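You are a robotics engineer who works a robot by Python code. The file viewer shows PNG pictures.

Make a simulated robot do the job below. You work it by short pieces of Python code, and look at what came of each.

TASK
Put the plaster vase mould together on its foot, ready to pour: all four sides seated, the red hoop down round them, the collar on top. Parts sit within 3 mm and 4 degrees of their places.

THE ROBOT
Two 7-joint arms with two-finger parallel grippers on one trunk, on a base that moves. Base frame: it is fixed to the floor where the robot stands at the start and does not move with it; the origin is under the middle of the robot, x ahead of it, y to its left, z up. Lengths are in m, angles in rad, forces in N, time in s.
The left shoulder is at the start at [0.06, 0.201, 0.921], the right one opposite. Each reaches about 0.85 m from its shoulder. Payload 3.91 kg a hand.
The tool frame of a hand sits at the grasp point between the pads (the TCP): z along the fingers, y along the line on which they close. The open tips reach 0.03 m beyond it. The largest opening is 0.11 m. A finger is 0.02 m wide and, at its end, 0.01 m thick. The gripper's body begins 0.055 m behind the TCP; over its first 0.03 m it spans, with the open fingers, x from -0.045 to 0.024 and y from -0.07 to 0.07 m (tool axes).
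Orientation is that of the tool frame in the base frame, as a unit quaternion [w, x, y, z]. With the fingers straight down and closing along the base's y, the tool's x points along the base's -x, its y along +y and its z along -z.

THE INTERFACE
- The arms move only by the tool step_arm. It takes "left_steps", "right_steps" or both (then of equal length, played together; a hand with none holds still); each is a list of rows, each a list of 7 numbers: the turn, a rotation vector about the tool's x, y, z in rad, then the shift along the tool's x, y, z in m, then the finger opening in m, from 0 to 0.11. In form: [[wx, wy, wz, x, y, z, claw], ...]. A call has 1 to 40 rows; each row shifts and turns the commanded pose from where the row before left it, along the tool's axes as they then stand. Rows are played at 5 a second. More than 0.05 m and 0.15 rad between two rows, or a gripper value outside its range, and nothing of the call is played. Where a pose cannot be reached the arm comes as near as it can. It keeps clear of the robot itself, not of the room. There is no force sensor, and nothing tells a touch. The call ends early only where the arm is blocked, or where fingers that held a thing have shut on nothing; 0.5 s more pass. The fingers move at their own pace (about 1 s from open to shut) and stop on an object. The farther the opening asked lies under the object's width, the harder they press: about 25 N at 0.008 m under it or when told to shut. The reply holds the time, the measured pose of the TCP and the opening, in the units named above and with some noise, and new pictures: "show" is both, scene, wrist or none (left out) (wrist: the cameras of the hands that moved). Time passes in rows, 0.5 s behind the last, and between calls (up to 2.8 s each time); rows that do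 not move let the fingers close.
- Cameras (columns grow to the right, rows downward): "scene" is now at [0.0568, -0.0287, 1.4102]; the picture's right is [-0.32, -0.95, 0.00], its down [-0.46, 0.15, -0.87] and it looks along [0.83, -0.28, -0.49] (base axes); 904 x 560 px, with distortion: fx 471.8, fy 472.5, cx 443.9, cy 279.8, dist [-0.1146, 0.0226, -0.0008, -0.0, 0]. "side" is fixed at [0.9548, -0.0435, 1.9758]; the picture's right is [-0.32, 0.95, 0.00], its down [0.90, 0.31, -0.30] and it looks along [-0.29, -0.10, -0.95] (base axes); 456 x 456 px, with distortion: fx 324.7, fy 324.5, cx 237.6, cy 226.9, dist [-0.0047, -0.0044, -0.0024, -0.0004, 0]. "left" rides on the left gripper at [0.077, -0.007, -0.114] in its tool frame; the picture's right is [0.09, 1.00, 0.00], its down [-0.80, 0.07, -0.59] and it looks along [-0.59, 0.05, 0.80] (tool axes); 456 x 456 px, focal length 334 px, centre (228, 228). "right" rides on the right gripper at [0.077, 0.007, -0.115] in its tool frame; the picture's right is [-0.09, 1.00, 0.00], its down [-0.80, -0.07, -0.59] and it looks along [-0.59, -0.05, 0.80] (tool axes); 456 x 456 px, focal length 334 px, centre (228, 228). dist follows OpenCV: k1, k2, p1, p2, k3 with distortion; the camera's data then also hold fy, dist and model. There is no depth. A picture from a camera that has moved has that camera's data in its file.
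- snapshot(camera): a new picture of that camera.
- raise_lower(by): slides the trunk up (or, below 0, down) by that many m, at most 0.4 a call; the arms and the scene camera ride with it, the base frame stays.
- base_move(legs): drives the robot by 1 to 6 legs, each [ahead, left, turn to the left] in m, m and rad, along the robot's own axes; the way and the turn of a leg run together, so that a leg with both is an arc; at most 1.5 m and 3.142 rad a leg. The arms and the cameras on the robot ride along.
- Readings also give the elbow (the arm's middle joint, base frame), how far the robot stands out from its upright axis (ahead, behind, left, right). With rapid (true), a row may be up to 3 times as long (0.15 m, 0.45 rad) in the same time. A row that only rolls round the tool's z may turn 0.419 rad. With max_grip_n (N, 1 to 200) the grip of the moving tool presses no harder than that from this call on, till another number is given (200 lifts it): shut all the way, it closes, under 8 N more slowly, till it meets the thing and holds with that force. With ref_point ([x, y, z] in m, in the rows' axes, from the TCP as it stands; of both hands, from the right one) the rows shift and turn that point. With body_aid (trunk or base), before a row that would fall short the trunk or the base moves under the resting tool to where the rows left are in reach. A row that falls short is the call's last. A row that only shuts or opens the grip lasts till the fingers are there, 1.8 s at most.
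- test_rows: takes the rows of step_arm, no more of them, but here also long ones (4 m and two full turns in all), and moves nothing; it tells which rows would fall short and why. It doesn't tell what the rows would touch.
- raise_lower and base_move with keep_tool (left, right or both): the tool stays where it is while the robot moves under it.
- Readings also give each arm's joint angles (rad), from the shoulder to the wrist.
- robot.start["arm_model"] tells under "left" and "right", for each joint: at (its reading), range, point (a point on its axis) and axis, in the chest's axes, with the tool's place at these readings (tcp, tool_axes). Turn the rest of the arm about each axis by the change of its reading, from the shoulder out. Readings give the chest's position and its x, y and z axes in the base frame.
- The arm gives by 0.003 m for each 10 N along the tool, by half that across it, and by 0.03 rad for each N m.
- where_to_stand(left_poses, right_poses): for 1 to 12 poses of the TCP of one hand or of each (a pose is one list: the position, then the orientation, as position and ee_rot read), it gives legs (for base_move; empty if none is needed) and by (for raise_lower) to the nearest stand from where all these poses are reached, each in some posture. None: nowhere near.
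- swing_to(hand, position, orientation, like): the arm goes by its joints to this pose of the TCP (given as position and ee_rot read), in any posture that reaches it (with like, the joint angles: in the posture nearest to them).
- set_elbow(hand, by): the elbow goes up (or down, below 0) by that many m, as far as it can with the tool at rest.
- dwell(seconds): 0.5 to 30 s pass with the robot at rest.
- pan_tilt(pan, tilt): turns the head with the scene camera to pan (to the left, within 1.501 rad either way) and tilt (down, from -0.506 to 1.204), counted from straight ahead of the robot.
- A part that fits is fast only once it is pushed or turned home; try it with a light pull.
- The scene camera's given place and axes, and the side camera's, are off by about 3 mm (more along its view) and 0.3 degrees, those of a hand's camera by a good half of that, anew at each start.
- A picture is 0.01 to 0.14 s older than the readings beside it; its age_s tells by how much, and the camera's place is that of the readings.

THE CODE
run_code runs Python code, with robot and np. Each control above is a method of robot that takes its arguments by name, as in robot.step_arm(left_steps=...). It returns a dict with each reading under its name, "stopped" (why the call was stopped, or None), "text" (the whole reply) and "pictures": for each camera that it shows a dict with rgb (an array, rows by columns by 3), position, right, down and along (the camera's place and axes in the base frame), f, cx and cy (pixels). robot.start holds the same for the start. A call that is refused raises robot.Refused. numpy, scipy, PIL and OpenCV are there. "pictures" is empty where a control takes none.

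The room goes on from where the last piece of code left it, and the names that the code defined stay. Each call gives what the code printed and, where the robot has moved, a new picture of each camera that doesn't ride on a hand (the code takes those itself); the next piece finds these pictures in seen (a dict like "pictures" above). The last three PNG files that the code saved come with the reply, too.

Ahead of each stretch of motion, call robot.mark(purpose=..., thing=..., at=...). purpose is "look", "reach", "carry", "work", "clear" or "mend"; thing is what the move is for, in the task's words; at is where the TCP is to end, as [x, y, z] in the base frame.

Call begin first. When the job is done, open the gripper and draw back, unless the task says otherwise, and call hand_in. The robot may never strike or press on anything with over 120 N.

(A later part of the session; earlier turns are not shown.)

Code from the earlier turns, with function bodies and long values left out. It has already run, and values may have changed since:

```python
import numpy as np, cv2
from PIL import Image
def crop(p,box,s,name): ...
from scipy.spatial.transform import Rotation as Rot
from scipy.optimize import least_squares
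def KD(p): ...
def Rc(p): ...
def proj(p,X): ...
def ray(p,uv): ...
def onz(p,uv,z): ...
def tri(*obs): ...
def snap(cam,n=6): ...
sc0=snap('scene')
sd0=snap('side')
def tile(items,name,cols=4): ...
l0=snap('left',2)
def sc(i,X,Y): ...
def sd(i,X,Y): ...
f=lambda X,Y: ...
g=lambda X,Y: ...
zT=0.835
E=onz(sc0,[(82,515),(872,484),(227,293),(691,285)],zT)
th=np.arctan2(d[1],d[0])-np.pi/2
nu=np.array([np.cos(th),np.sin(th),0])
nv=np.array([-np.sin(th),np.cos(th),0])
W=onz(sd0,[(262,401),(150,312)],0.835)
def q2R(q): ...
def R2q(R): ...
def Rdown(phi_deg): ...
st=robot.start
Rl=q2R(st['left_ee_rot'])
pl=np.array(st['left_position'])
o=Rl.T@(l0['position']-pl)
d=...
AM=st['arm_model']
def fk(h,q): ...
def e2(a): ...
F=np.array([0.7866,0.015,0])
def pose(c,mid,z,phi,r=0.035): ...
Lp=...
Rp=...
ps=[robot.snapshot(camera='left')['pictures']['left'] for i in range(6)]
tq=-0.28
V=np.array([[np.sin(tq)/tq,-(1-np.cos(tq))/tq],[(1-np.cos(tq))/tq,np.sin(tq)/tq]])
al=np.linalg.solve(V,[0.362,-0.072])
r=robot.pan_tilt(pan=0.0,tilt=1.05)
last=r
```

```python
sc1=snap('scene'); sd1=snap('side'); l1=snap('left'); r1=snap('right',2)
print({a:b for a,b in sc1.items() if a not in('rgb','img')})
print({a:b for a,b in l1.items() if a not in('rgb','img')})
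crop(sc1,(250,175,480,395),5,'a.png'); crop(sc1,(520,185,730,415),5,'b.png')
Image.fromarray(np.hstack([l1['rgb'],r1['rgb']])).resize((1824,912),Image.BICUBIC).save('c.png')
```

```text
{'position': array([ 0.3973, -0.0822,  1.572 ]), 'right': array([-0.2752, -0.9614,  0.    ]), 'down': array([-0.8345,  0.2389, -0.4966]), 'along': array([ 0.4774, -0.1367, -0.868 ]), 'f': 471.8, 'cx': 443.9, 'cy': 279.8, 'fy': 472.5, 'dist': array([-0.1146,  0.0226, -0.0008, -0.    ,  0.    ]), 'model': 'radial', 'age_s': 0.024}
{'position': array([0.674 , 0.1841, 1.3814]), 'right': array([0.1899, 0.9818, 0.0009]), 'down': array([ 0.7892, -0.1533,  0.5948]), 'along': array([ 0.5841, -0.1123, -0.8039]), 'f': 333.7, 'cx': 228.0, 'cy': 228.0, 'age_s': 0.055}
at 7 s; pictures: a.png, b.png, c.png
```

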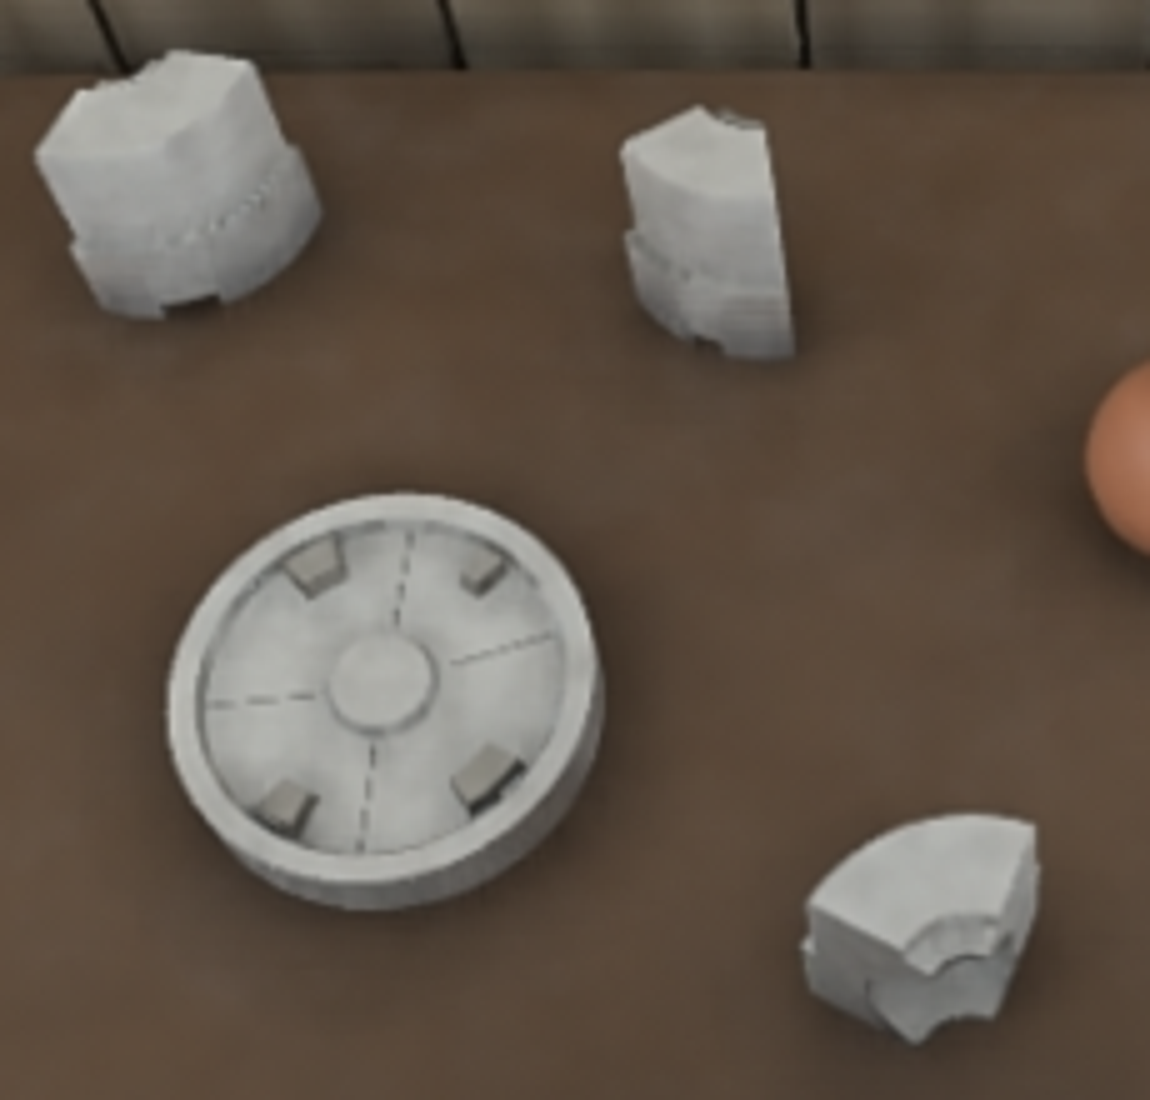

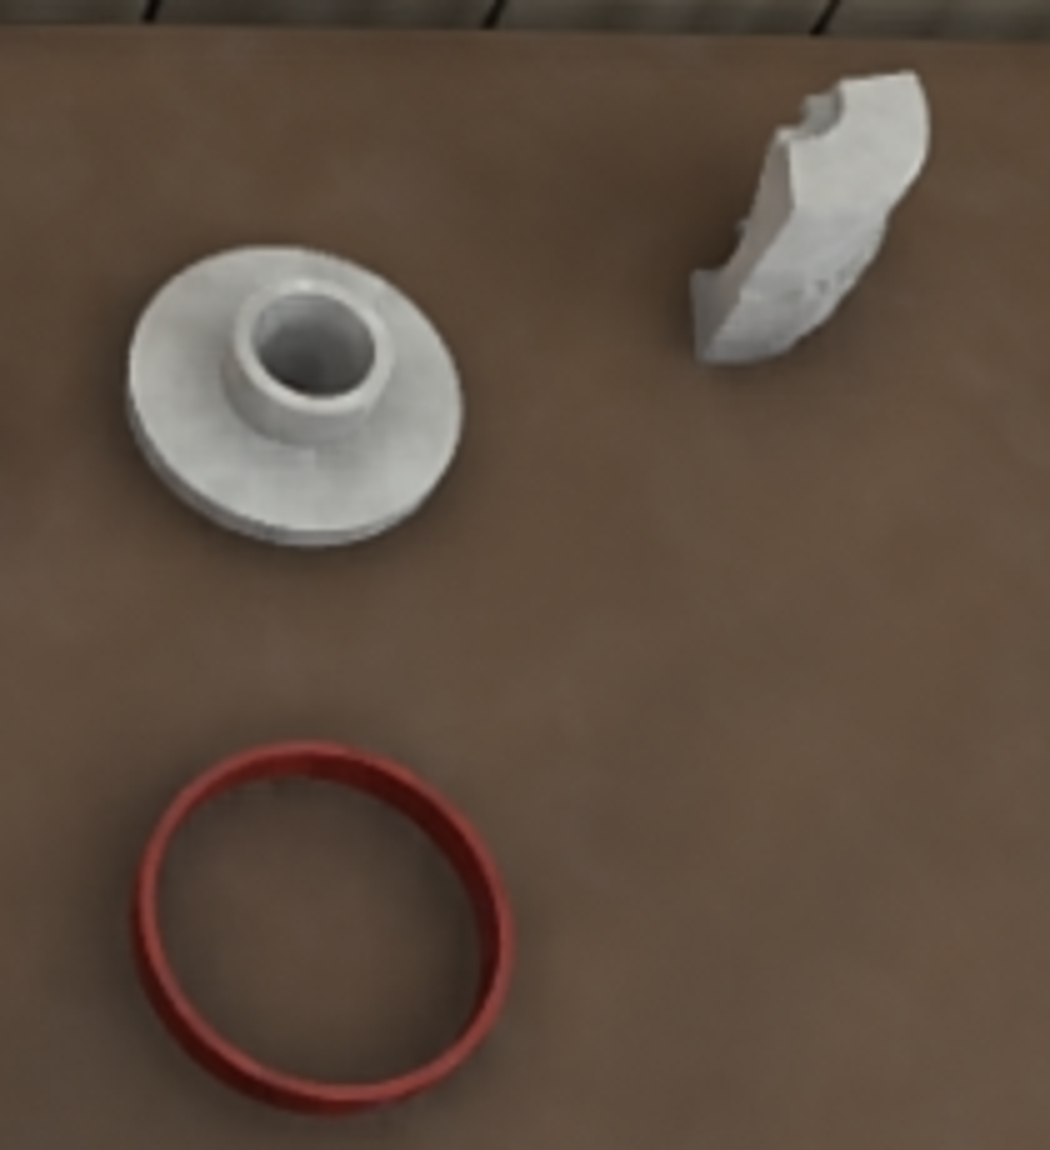

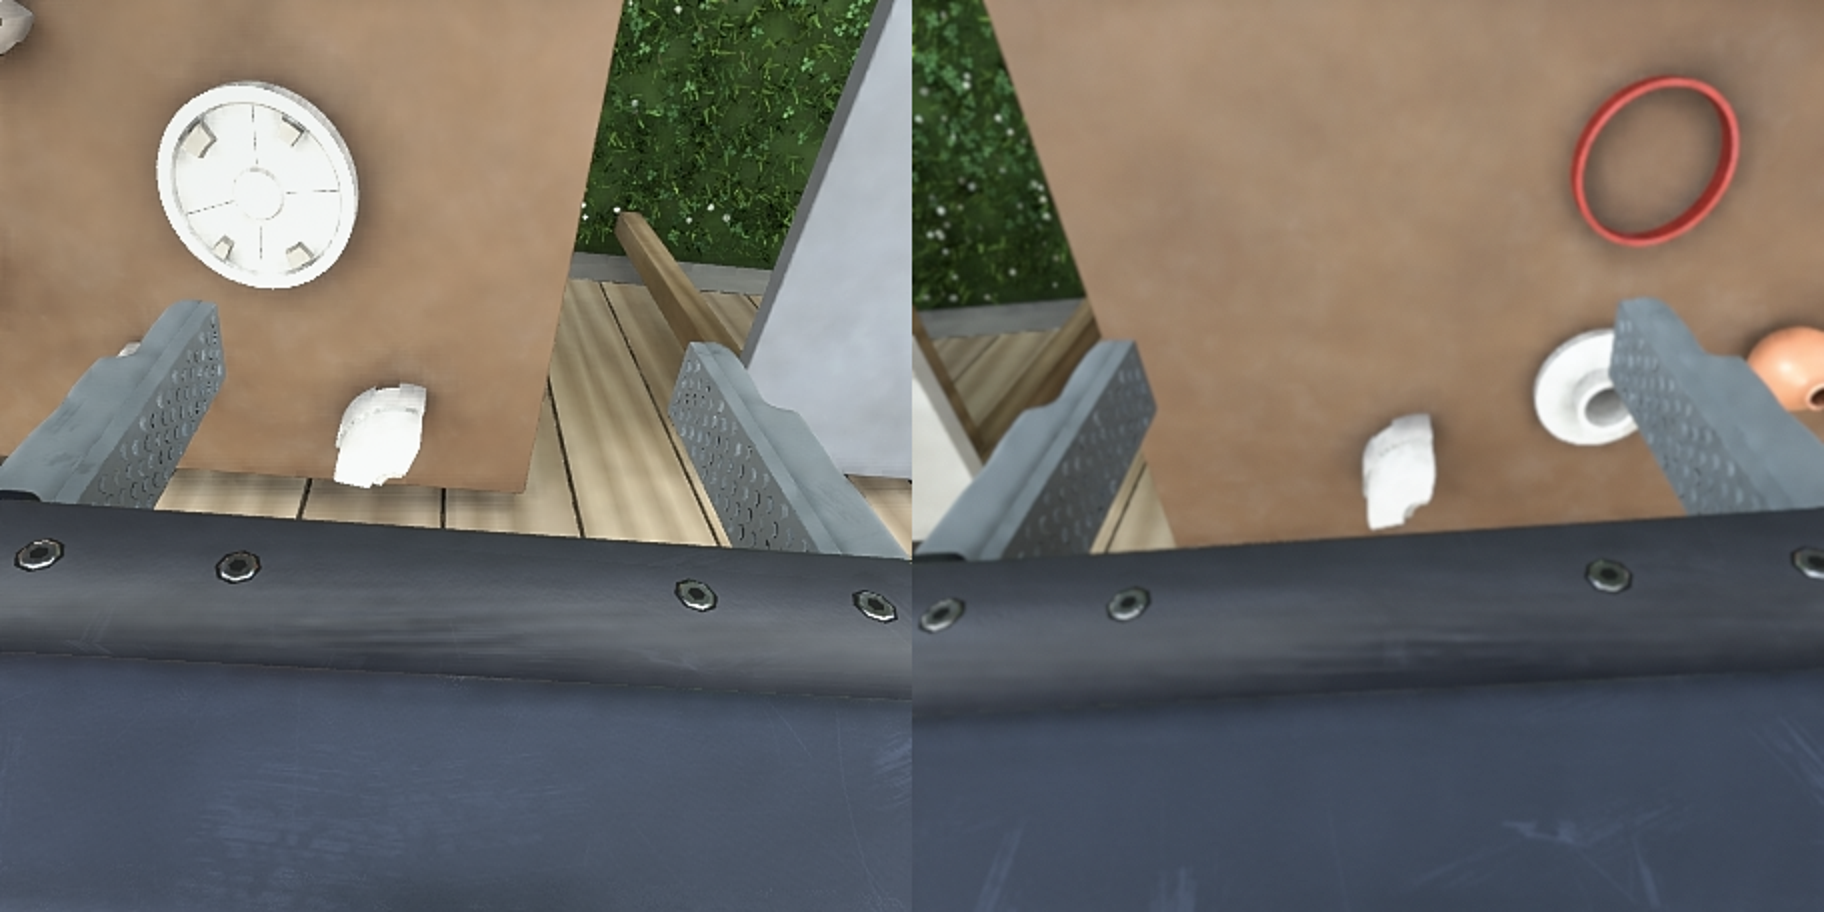

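```python
lib=r'''
from scipy.ndimage import map_coordinates, gaussian_filter1d
from PIL import ImageDraw
# ---- models: closed (r,z) profile, revolved over a span
def prof(P,o):
    if o in 'ABCD':
        return np.array([(P['rb'],0),(P['Rl'],0),(P['Rl2'],P['hs']),(P['Rs'],P['hs']),(P['Rt'],P['H']),(P['rf'],P['H']),(P['rn'],P['zn']),(P['rn2'],P['zn2']),(0.028,0.060),(0.036,0.040),(0.032,0.020),(P['rb'],0.004)])
    if o=='F': return np.array([(0,0),(P['FR'],0),(P['FR'],P['FH']),(P['Fr'],P['FH']),(P['Fr2'],P['Fh']),(P['Fb2'],P['Fh']),(P['Fb'],P['Fhb']),(0,P['Fhb'])])
    if o=='H': return np.array([(P['Hr0'],0),(P['HR0'],0),(P['HR'],P['HH']),(P['Hr'],P['HH'])])
    if o=='K': return np.array([(0.009,0),(0.012,0),(0.017,P['K0']),(P['KR'],P['K0']),(P['KR'],P['K1']),(P['Kr'],P['K1']),(P['Kr'],P['K2']),(P['Ki'],P['K2'])])
def opose(P,n,view=None):
    R=Rot.from_rotvec([P.get(n+'.a',0),P.get(n+'.b',0),0]).as_matrix()@Rot.from_rotvec([0,0,P.get(n+'.m',0)]).as_matrix()
    t=np.array([P[n+'.x'],P[n+'.y'],P[n+'.z'] if n+'.z' in P else P['zT']+(P['Fh'] if n[1:2]=='f' else 0)])
    if n[1:2]=='h':   # held: pose in the hand frame (tool turned to z up)
        Rh=view['Rt']@np.diag([1,-1,-1.]); return Rh@R, view['pt']+Rh@t
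    return R,t
def span(P,o): return P['s'+o] if o in 'ABCD' else 2*np.pi
def inpoly(pr,r,z):
    ins=np.zeros(r.shape,bool)
    for i in range(len(pr)):
        (r1,z1),(r2,z2)=pr[i-1],pr[i]
        if z1==z2: continue
        ins^=((z1>z)!=(z2>z))&(r<(r2-r1)*(z-z1)/(z2-z1)+r1)
    return ins
def hit(P,n,view,o,d,step=0.0005):
    R,t=opose(P,n,view); ol=R.T@(o-t); dl=d@R; pr=prof(P,n[0]); sp=span(P,n[0])
    c=np.array([0.03 if n[0] in 'ABCD' else 0,0,pr[:,1].max()/2]); rad=0.078
    tc=dl@(c-ol); m=np.linalg.norm(ol+dl*tc[:,None]-c,axis=1)<rad
    out=np.full(len(d),np.inf)
    if m.any():
        ts=(tc[m,None]+np.arange(-rad,rad,step)[None]).astype(np.float32); X=ol.astype(np.float32)+dl[m,None,:].astype(np.float32)*ts[...,None]
        ins=inpoly(pr,np.hypot(X[...,0],X[...,1]),X[...,2])&(np.abs(np.arctan2(X[...,1],X[...,0]))<=sp/2+1e-6)&(ts>0)
        out[m]=np.where(ins,ts,np.inf).min(1)
    return out
def spts(P,n,view,S):  # S rows: profile index (float), angle fraction
    pr=prof(P,n[0]); k=len(pr); i=np.floor(S[:,0]).astype(int); f=(S[:,0]-i)[:,None]
    rz=pr[i%k]*(1-f)+pr[(i+1)%k]*f; a=S[:,1]*span(P,n[0]); R,t=opose(P,n,view)
    return np.c_[rz[:,0]*np.cos(a),rz[:,0]*np.sin(a),rz[:,1]]@R.T+t
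def samples(P,o,ds):
    pr=prof(P,o); S=[];T=[]
    arcs={'F':[1,2,3,4,5,6],'H':[0,1,2,3],'K':[3,4,5,6,7]}.get(o,[0,1,2,3,4,5,6,7,11])
    for i in arcs:
        k=max(3,int(pr[i,0]*span(P,o)/ds))
        for a in (np.arange(k)+.5)/k-.5: S.append((i,a));T.append((i,a+1e-3))
    if o in 'ABCD':
        for i in (0,1,3,4,5,6):
            k=max(1,int(np.linalg.norm(pr[i+1]-pr[i])/ds))
            for f in (np.arange(k)+.5)/k:
                for a in(-.5,.5): S.append((i+f,a));T.append((i+f+1e-3,a))
    return np.array(S),np.array(T)
def cam(P,v):
    c=v['cam']; R=Rc(v); w=[P.get(c+'.w%d'%i,0)+P.get(v['id']+'.w%d'%i,0) for i in range(3)]; t=np.array([P.get(c+'.t%d'%i,0)+P.get(v['id']+'.t%d'%i,0) for i in range(3)])
    R2=Rot.from_rotvec(w).as_matrix()@R
    q={k:v[k] for k in('f','cx','cy','fy','dist') if k in v}
    q.update(position=v['position']+R.T@t,right=R2[0],down=R2[1],along=R2[2]); return q
def analyse(P,v,n,objs,pxstep=2.5,off=2.0):
    c=cam(P,v); o=c['position']; dist=np.linalg.norm(opose(P,n,v)[1]-o)
    S,T=samples(P,n[0],max(0.002,pxstep*dist/c['f'])); X=spts(P,n,v,S); uv=proj(c,X); tg=proj(c,spts(P,n,v,T))-uv
    tg/=np.linalg.norm(tg,axis=1)[:,None]+1e-12; nr=np.c_[tg[:,1],-tg[:,0]]
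    H,W=v['rgb'].shape[:2]; L=np.linalg.norm(X-o,axis=1); d=(X-o)/L[:,None]
    ok=(uv[:,0]>5)&(uv[:,0]<W-5)&(uv[:,1]>5)&(uv[:,1]<H-5)&(d@c['along']>0.3)
    if 'mask' in v: ok&=~v['mask'][np.clip(uv[:,1],0,H-1).astype(int),np.clip(uv[:,0],0,W-1).astype(int)]
    S,X,uv,nr,L,d=[a[ok] for a in(S,X,uv,nr,L,d)]
    if not len(S): return S,uv,nr,np.zeros(0,bool)
    vis=np.min([hit(P,m,v,o,d) for m in objs],0)>L-0.002
    S,X,uv,nr,L=[a[vis] for a in(S,X,uv,nr,L)]
    if not len(S): return S,uv,nr,np.zeros(0,bool)
    col=np.array([2 if m[0]=='H' else 1 for m in objs]); me=2 if n[0]=='H' else 1
    def cl(k):
        dd=ray(c,uv+nr*k); h=np.array([hit(P,m,v,o,dd) for m in objs]); return np.where(np.isfinite(h.min(0)),col[h.argmin(0)],0)
    a,b,a2,b2=cl(off),cl(-off),cl(.3),cl(-.3)
    s1=(a!=me)&(a2!=me)&(b==me); s2=(b!=me)&(b2!=me)&(a==me)
    nr[s2]*=-1
    return S,uv,nr,s1|s2
def measure(P,v,n,objs,rng=4):
    S,uv,nr,sil=analyse(P,v,n,objs); S,uv,nr=S[sil],uv[sil],nr[sil]
    if not len(S): return None
    im=v['img']; ch=im[...,2] if n[0]!='H' else 200*(im[...,0]-im[...,1])/(im[...,0]+im[...,1]+20)
    ks=np.arange(-rng-2,rng+2.01,0.25); pp=uv[:,None]+nr[:,None]*ks[None,:,None]-0.5
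    pf=map_coordinates(ch,[pp[...,1],pp[...,0]],order=1,mode='nearest'); g=-gaussian_filter1d(pf,2.5,axis=1,order=1)*4
    j=g[:,8:-8].argmax(1)+8; i=np.arange(len(j)); g0,g1,g2=g[i,j-1],g[i,j],g[i,j+1]
    ok=(g1>8)&(g1>=g0)&(g1>=g2); k=ks[j]+0.25*0.5*(g0-g2)/(g0-2*g1+g2-1e-9)
    return dict(v=v,n=n,S=S[ok],uv=(uv+nr*k[:,None])[ok],nr=nr[ok],bias=n[0]!='H')
def prior(k):
    a,_,b=k.partition('.')
    if b=='bias': return 0.3
    if b[:1] in('w','t') and len(b)==2:
        if a in('scene','side'): return 0.0052 if b[0]=='w' else (0.005 if b=='t2' else 0.003)
        if a in('left','right'): return 0.003 if b[0]=='w' else (0.0025 if b=='t2' else 0.0016)
        return 0.0008 if b[0]=='w' else 0.0004
def c6(c): return [c+'.%s%d'%(a,i) for a in 'wt' for i in range(3)]
def res1(Q,m,c):
    r=((proj(c,spts(Q,m['n'],m['v'],m['S']))-m['uv'])*m['nr']).sum(1)
    return r+(Q.get(m['v']['cam']+'.bias',0) if m['bias'] else 0)
def solve(P,M,free,extra=None,soft=0.01,verbose=True):
    x0=np.array([P.get(k,0.) for k in free]); pri=[prior(k) for k in free]
    sg=np.array([p if p else (soft*20 if k.endswith(('.m','.a','.b')) or k[0] in 'sL' and len(k)==2 else soft) for p,k in zip(pri,free)]); mu=np.array([0 if p else x for p,x in zip(pri,x0)])
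    def fun(x):
        Q=dict(P);Q.update(zip(free,x)); cs={}; out=[]
        for m in M:
            i=m['v']['id']
            if i not in cs: cs[i]=cam(Q,m['v'])
            r=res1(Q,m,cs[i])/0.4; out.append(0.5*np.sign(r)*np.sqrt(2*np.log1p(r*r/2)))
        if extra: out.append(np.ravel(extra(Q)))
        out.append((x-mu)/sg); return np.concatenate(out)
    s=least_squares(fun,x0,x_scale=0.001,max_nfev=25); P.update(zip(free,s.x))
    sd_=np.sqrt(np.diag(np.linalg.inv(s.jac.T@s.jac))); return dict(zip(free,sd_))
def overlay(P,v,objs,box,s,name=None,only=None):
    im=Image.fromarray(v['rgb']).crop(box); im=im.resize((int(im.width*s),int(im.height*s)),Image.BICUBIC); D=ImageDraw.Draw(im)
    for n in only or objs:
        S,uv,nr,sil=analyse(P,v,n,objs)
        for (x,y),k in zip((uv-box[:2])*s,sil): D.ellipse((x-1.3,y-1.3,x+1.3,y+1.3),fill=(0,255,0) if k else (0,80,255))
    if name: im.save(name)
    return im
def show(P,keys,sd_={}):
    print('; '.join('%s %.1f±%.1f'%(k,P[k]*u,sd_.get(k,0)*u) for k in keys for u in [57.296 if k.endswith(('.m','.a','.b')) or (k[0] in 'sL' and len(k)==2) else (1 if k.endswith('bias') else 1000)]))
def handmask(v):
    m=np.zeros((456,456),np.uint8); c=cam({},v); g=v['op']/2
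    for sgn in(-1,1):
        for (z0,z1,th) in((-0.06,0.001,0.0145),(0,0.029,0.0095)):
            B=np.array([(x,sgn*y,z) for x in(-0.012,0.012) for y in(g-0.0015,g+th) for z in(z0,z1)])
            cv2.fillConvexPoly(m,cv2.convexHull(proj(c,B@v['Rt'].T+v['pt']).astype(np.int32)),1)
    y0,y1=(248,278) if v['cam']=='left' else (280,251)
    cv2.fillConvexPoly(m,np.array([(0,y0),(456,y1),(456,456),(0,456)],np.int32),1)
    return cv2.dilate(m,np.ones((7,7),np.uint8))>0
def mkview(p,camn,id_,r=None):
    p['cam']=camn;p['id']=id_
    if 'img' not in p: p['img']=p['rgb'].astype(float)
    if camn in('left','right'):
        p['Rt']=q2R(r[camn+'_ee_rot']);p['pt']=np.array(r[camn+'_position']);p['op']=r[camn+'_opening'];p['r']={k:x for k,x in r.items() if k!='pictures'};p['mask']=handmask(p)
    return p
'''
open('lib.py','w').write(lib); exec(lib)
mkview(sc0,'scene','sc0');mkview(sc1,'scene','sc1');mkview(sd0,'side','sd0');mkview(l1,'left','l1',last);mkview(r1,'right','r1',last)
rad=np.radians
P=dict(zT=0.835,rb=0.019,Rl=0.059,Rl2=0.059,hs=0.036,Rs=0.056,Rt=0.054,H=0.09,rf=0.019,rn=0.013,zn=0.079,rn2=0.013,zn2=0.074,
 FR=0.0735,FH=0.03,Fr=0.063,Fr2=0.061,Fh=0.022,Fb2=0.018,Fb=0.017,Fhb=0.026,Hr0=0.056,Hr=0.056,HR0=0.061,HR=0.061,HH=0.018,K0=0.009,K1=0.021,K2=0.046,KR=0.058,Kr=0.026,Ki=0.021,
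 sA=rad(100),sB=rad(67),sC=rad(83),sD=rad(110))
for n,(x,y,m) in dict(A=(1.035,0.0637,193),B=(0.950,-0.158,139),C=(0.608,-0.1425,7),D=(0.793,-0.625,208),F=(0.7866,0.015,0),H=(0.576,-0.3675,0),K=(0.765,-0.439,0)).items():
    P[n+'.x']=x;P[n+'.y']=y;P[n+'.m']=rad(m)
O0=list('ABCDFHK')
import time
camfree=sum([c6(c)+[c+'.bias'] for c in('scene','side','left','right')],[])
poses=[n+k for n in O0 for k in('.x','.y')]+[n+'.m' for n in 'ABCD']
dims=['zT','Rl','Rl2','hs','Rs','Rt','H','rf','rb','FR','FH','Hr','Hr0','HR','HR0','HH','KR','K0','K1','sA','sB','sC','sD']
t0=time.time()
for it,(rng,fr) in enumerate([(4,camfree+poses+['zT']),(3,camfree+poses+dims),(2,camfree+poses+dims)]):
    M0=[m for v in(sc0,sc1,sd0,l1,r1) for n in O0 for m in [measure(P,v,n,[n],rng)] if m is not None]
    e=solve(P,M0,fr); print(time.time()-t0)
show(P,poses,e);show(P,dims,e);show(P,camfree,e)
overlay(P,sc1,O0,(250,175,480,395),5,'a.png');overlay(P,sc0,O0,(240,260,640,430),4,'b.png')
```

```text
4.093135356903076
9.152918815612793
12.187527656555176
A.x 1033.6±1.2; A.y 61.9±1.4; B.x 948.9±1.2; B.y -160.2±1.4; C.x 605.9±1.0; C.y -141.0±1.3; D.x 791.4±1.2; D.y -625.9±1.7; F.x 784.6±0.8; F.y 13.7±1.3; H.x 574.3±0.8; H.y -366.2±1.3; K.x 761.5±0.9; K.y -438.5±1.4; A.m 193.8±0.5; B.m 140.7±0.9; C.m 3.5±0.6; D.m 208.0±0.6
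zT 840.7±0.7; Rl 60.3±0.6; Rl2 60.8±0.6; hs 40.8±1.5; Rs 56.2±0.7; Rt 54.8±0.6; H 89.1±0.5; rf 23.3±0.9; rb 22.0±0.7; FR 72.1±0.2; FH 26.5±0.6; Hr 53.3±0.2; Hr0 55.3±0.3; HR 61.4±0.2; HR0 59.9±0.3; HH 14.7±0.6; KR 60.8±0.3; K0 16.3±0.5; K1 16.2±0.5; sA 99.3±1.1; sB 67.3±1.1; sC 80.8±0.8; sD 108.1±1.4
scene.w0 -0.2±1.5; scene.w1 3.0±1.3; scene.w2 -0.8±1.0; scene.t0 1.1±1.5; scene.t1 -1.8±1.4; scene.t2 0.5±1.1; scene.bias -0.1±0.1; side.w0 -3.3±2.2; side.w1 1.3±2.2; side.w2 -2.6±1.6; side.t0 0.1±2.4; side.t1 0.7±2.5; side.t2 -3.5±2.3; side.bias -0.0±0.1; left.w0 0.1±2.1; left.w1 -0.9±2.3; left.w2 0.5±1.8; left.t0 0.5±1.3; left.t1 0.3±1.2; left.t2 1.1±1.2; left.bias -0.1±0.1; right.w0 3.3±2.0; right.w1 0.2±2.2; right.w2 3.0±1.7; right.t0 -0.3±1.4; right.t1 -0.1±1.3; right.t2 4.4±1.3; right.bias 0.1±0.2
at 7 s; pictures: a.png, b.png
```

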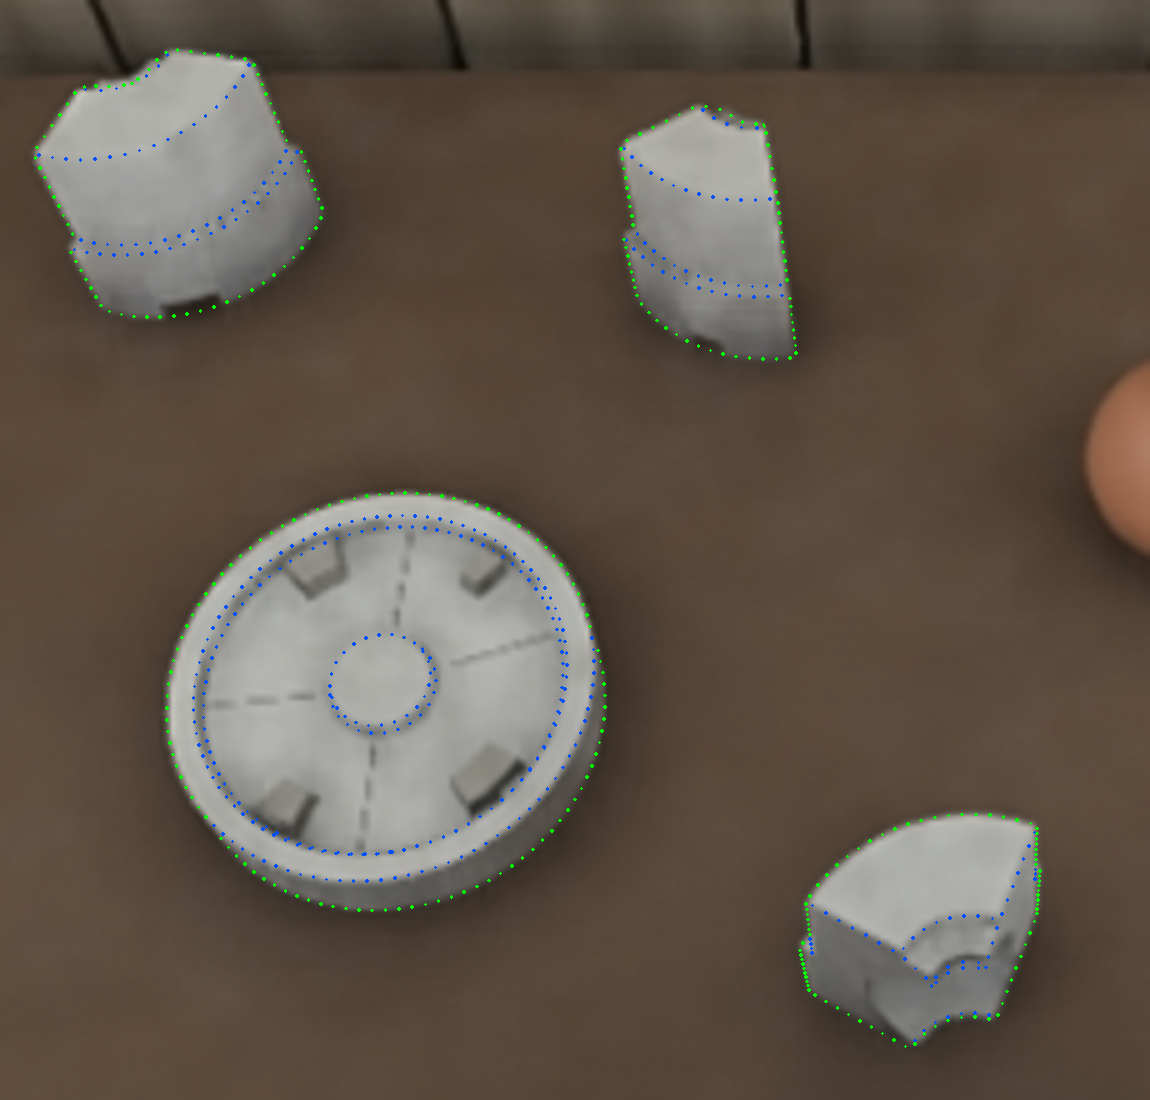

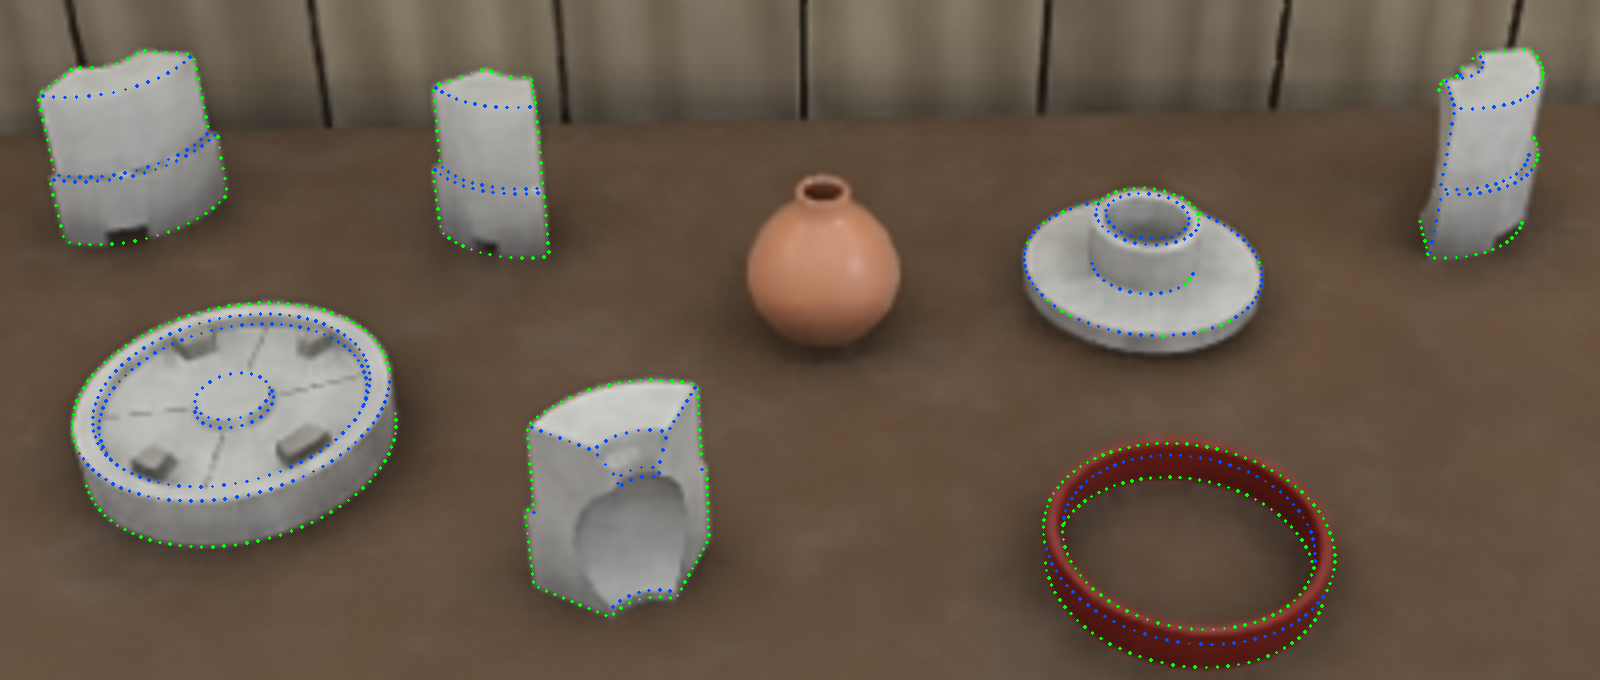

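```python
lib2=r'''
from scipy.ndimage import gaussian_filter1d
def phi_of(R): return np.degrees(np.arctan2(R[1,0],R[0,0]))
def plan(h,wps,v=0.22,w=38.,blend=0.03,ramp=0.6):
    """wps: (pos, phi in deg unwrapped, opening[, tilt rotvec xy]) ; one smooth stretch"""
    c=CMD[h]; W=[np.r_[c['p'],c['phi'],c['op'],c['tilt']]]+[np.r_[q[0],q[1],q[2],q[3] if len(q)>3 else (0,0)] for q in wps]; W=np.array(W,float)
    D=np.diff(W,axis=0); dt=np.maximum(np.maximum(np.linalg.norm(D[:,:3],axis=1)/np.array(v),np.abs(D[:,3])/w),0.02)
    T=np.r_[0,np.cumsum(dt)]; n=int(np.ceil((T[-1]+ramp)/0.2)); ts=np.linspace(0,T[-1],600)
    X=np.array([np.interp(ts,T,W[:,k]) for k in range(7)]).T
    if len(wps)>1 and blend:
        sg=min(blend/np.max(v)/(ts[1]),140); Xp=np.vstack([2*X[0]-X[:0:-1],X,2*X[-1]-X[-2::-1]]); X=gaussian_filter1d(Xp,sg,axis=0)[599:1199]
    tt=(np.arange(n*20)+.5)*0.01; sp=np.minimum(1,np.minimum(tt,n*0.2-tt)/ramp); s=np.cumsum(sp)[19::20]; s=s/s[-1]*T[-1]
    Y=np.array([np.interp(s,ts,X[:,k]) for k in range(7)]).T; Y[-1]=W[-1]; return Y
def Rof(y): return Rot.from_rotvec([y[5],y[6],0]).as_matrix()@Rdown(y[3])
def rows_of(h,Y):
    c=CMD[h]; prev=np.r_[c['p'],c['phi'],c['op'],c['tilt']]; out=[]
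    for y in Y:
        R0,R1=Rof(prev),Rof(y); out.append([float(a) for a in np.r_[Rot.from_matrix(R0.T@R1).as_rotvec(),R0.T@(y[:3]-prev[:3]),np.clip(y[4],0,0.11)]]); prev=y
    return out
def setcmd(h,y): CMD[h]=dict(p=np.array(y[:3]),phi=y[3],op=y[4],tilt=np.array(y[5:7]))
def chain(h,*segs):
    keep=dict(CMD[h]); Ys=[]
    for s in segs:
        c=CMD[h]
        if s[0]=='grip': Y=np.array([np.r_[c['p'],c['phi'],s[1],c['tilt']]]*(s[2] if len(s)>2 else 1))
        else: Y=plan(h,s[0],**(s[1] if len(s)>1 else {}))
        Ys.append(Y); setcmd(h,Y[-1])
    CMD[h]=keep; return np.vstack(Ys)
def test(h,Y,every=1):
    Z=Y[::-1][::every][::-1]; print(len(Y),'rows:',robot.test_rows(**{h+'_steps':rows_of(h,Z)})['text'])
def report(h,r):
    R=q2R(r[h+'_ee_rot']); c=CMD[h]
    print(h,'t',r['t'],'stopped',r['stopped'],'pos',r[h+'_position'],'err mm',np.round((r[h+'_position']-c['p'])*1000,1),'rot err deg',np.round(np.degrees(Rot.from_matrix(R@Rof(np.r_[c['p'],c['phi'],0,c['tilt']]).T).as_rotvec()),2),'open',r[h+'_opening'],'\n  q',r[h+'_joint angles'],'elbow',r[h+'_elbow'],'chest',r['chest position'])
def go(left=None,right=None,**kw):
    global last
    a={h:Y for h,Y in(('left',left),('right',right)) if Y is not None}; n=max(len(Y) for Y in a.values())
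    a={h:np.vstack([Y]+[Y[-1:]]*(n-len(Y))) for h,Y in a.items()}
    r=robot.step_arm(**{h+'_steps':rows_of(h,Y) for h,Y in a.items()},**kw); last=r
    for h,Y in a.items(): setcmd(h,Y[-1]); report(h,r)
    if r['stopped']: print(r['text'])
    return r
def look(camn,id_,n=4):
    v=mkview(snap(camn,n),camn,id_,last); VIEWS[id_]=v; return v
def big(v,name,s=2.4,box=(0,0,456,300)): crop(v,box,s,name)
'''
open('lib2.py','w').write(lib2); exec(lib2)
VIEWS={}
CMD={h:dict(p=np.array(last[h+'_position']),phi=phi_of(q2R(last[h+'_ee_rot'])),op=0.11,tilt=np.zeros(2)) for h in('left','right')}
print(CMD)
def gpt(n,dz,r=0.034): return np.array([P[n+'.x'],P[n+'.y'],P['zT']+P['H']+dz])+r*e2(np.degrees(P[n+'.m']))
phiC=np.degrees(P['C.m'])+90
Y=plan('left',[(gpt('C',0.13),phiC+8,0.075),(gpt('C',0.07),phiC,0.07)])
test('left',Y)
Fp=np.array([P['F.x'],P['F.y'],P['zT']+P['Fh']+P['H']])
Y2=chain('left',([(gpt('C',0.13),phiC+8,0.075),(gpt('C',0.0),phiC,0.07)],),([(gpt('C',0.07),phiC+10,0.04),(Fp+0.034*e2(123)+[0,0,.05],213,0.04),(Fp+0.034*e2(123),213,0.04)],))
test('left',Y2,2)
```

```text
{'left': {'p': array([0.7498, 0.1689, 1.2666]), 'phi': np.float64(163.90187659665102), 'op': 0.11, 'tilt': array([0., 0.])}, 'right': {'p': array([ 0.4466, -0.5518,  1.2879]), 'phi': np.float64(164.01548236585867), 'op': 0.11, 'tilt': array([0., 0.])}}
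14 rows: every row is in reach
36 rows: every row is in reach
at 7 s; pictures: scene, side
```

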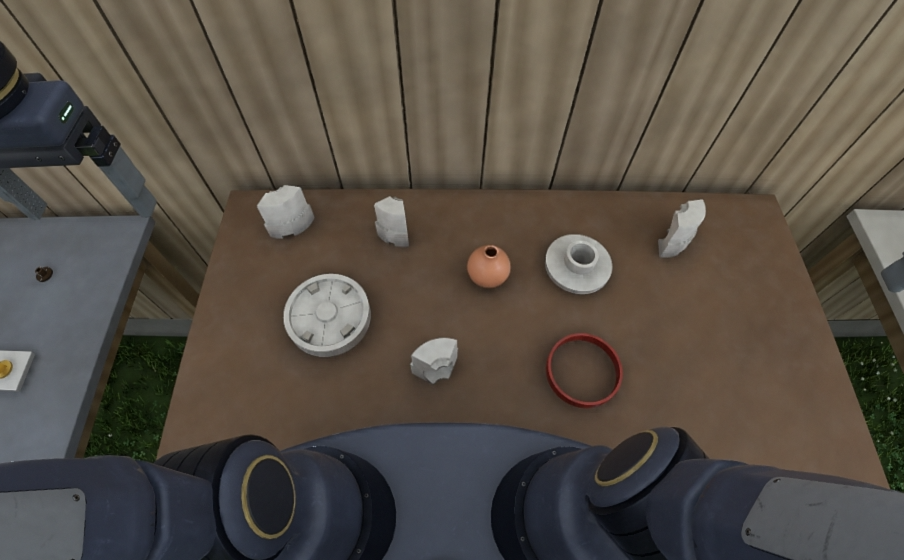

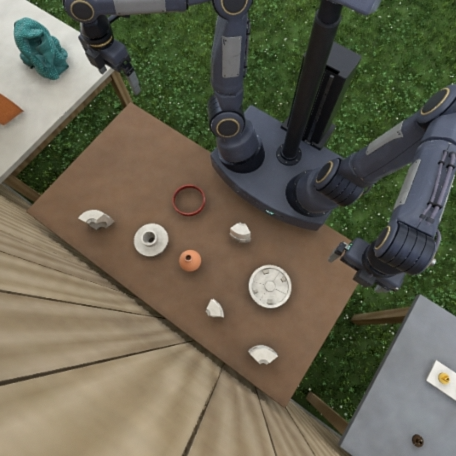

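```python
robot.mark(purpose='reach',thing='first mould side',at=gpt('C',0).tolist())
Y=plan('left',[(gpt('C',0.12),phiC+8,0.075),(gpt('C',0.055),phiC,0.07)])
go(left=Y)
l2=look('left','l2'); big(l2,'a.png')
print(l2['Rt'].T@(l2['position']-l2['pt']), Rc(l2)@l2['Rt'])
print(l1['Rt'].T@(l1['position']-l1['pt']), Rc(l1)@l1['Rt'])
overlay(P,l2,['C'],(120,0,320,200),5,'b.png')
```

```text
left t 11.4 stopped None pos [0.6403, -0.1392, 0.9841] err mm [ 0.5 -0.3 -0.7] rot err deg [-0.    0.16  0.09] open 0.0691 
  q [-0.375, 0.613, 0.41, 2.185, -0.721, 0.784, 0.136] elbow [0.658, 0.0803, 1.4108] chest [0.362, -0.0731, 1.1258]
[ 0.078  -0.0071 -0.1156] [[ 0.0853  0.9964 -0.0025]
 [-0.8007  0.0671 -0.5953]
 [-0.593   0.0528  0.8035]]
[ 0.077  -0.0064 -0.1148] [[ 0.0897  0.996  -0.0009]
 [-0.8007  0.0716 -0.5948]
 [-0.5923  0.0541  0.8039]]
at 11 s; pictures: scene, side, a.png, b.png
```

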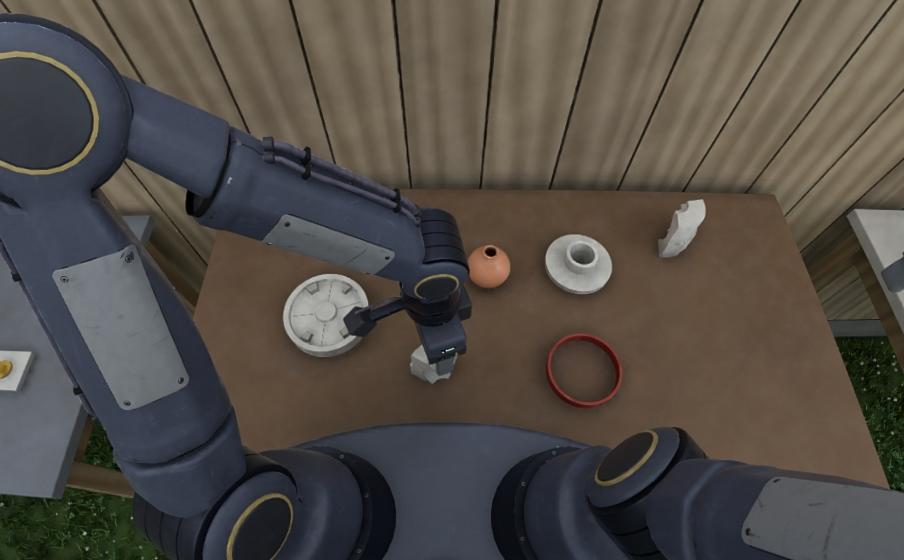

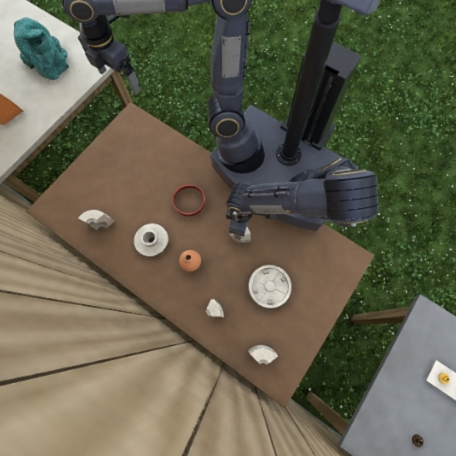

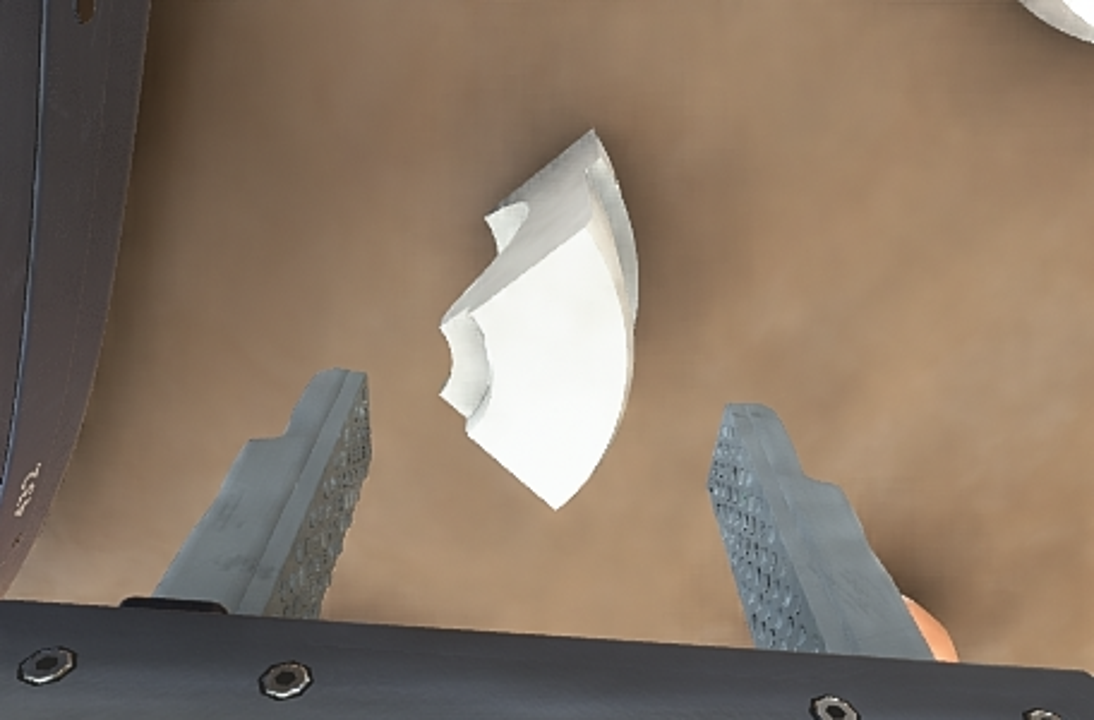

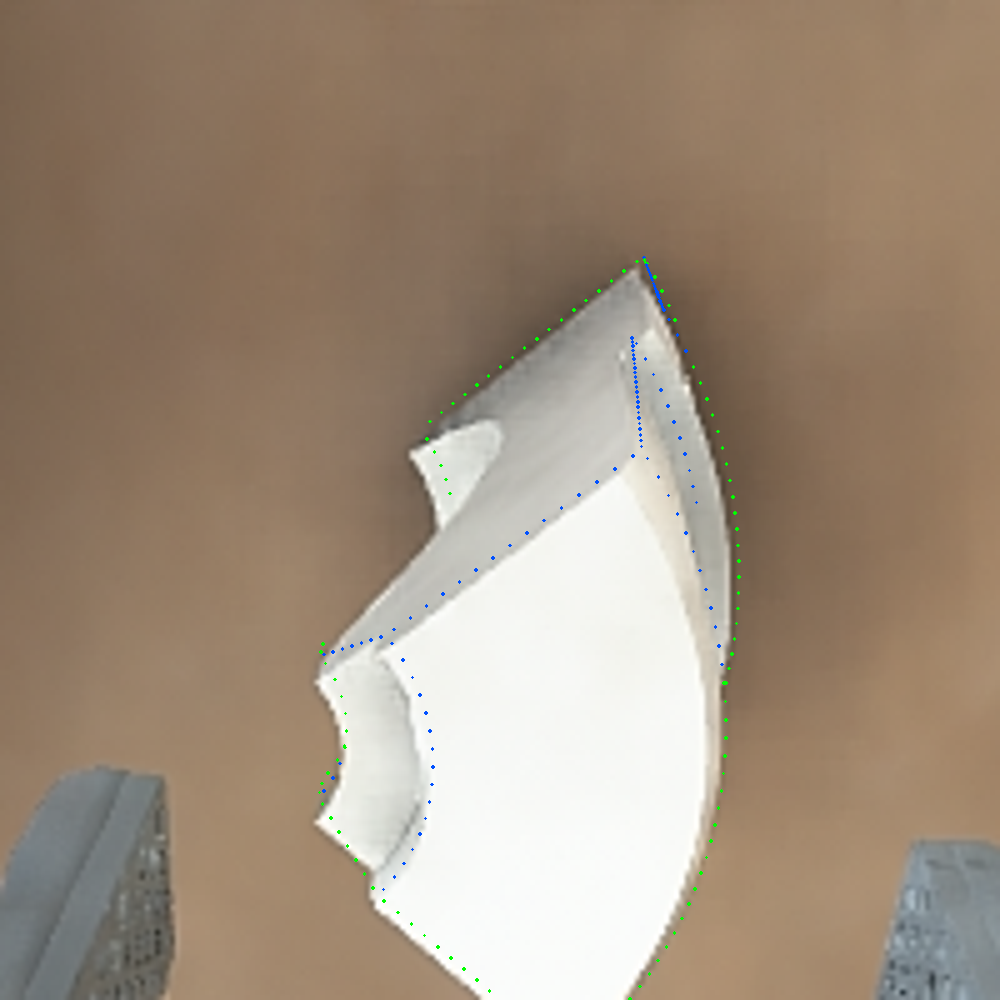

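```python
def enh(v,box,s,name,lo=120,hi=255,g=2.0):
    a=np.clip((v['img']-lo)/(hi-lo),0,1)**g*255; crop(a.astype(np.uint8),box,s,name)
enh(l2,(170,40,280,220),7,'a.png',90,255,1.6)
enh(sc0,(365,350,425,418),16,'b.png',60,200,1.2)
enh(sc1,(404,330,466,390),16,'c.png',60,200,1.2)
```

```text
at 11 s; pictures: a.png, b.png, c.png
```

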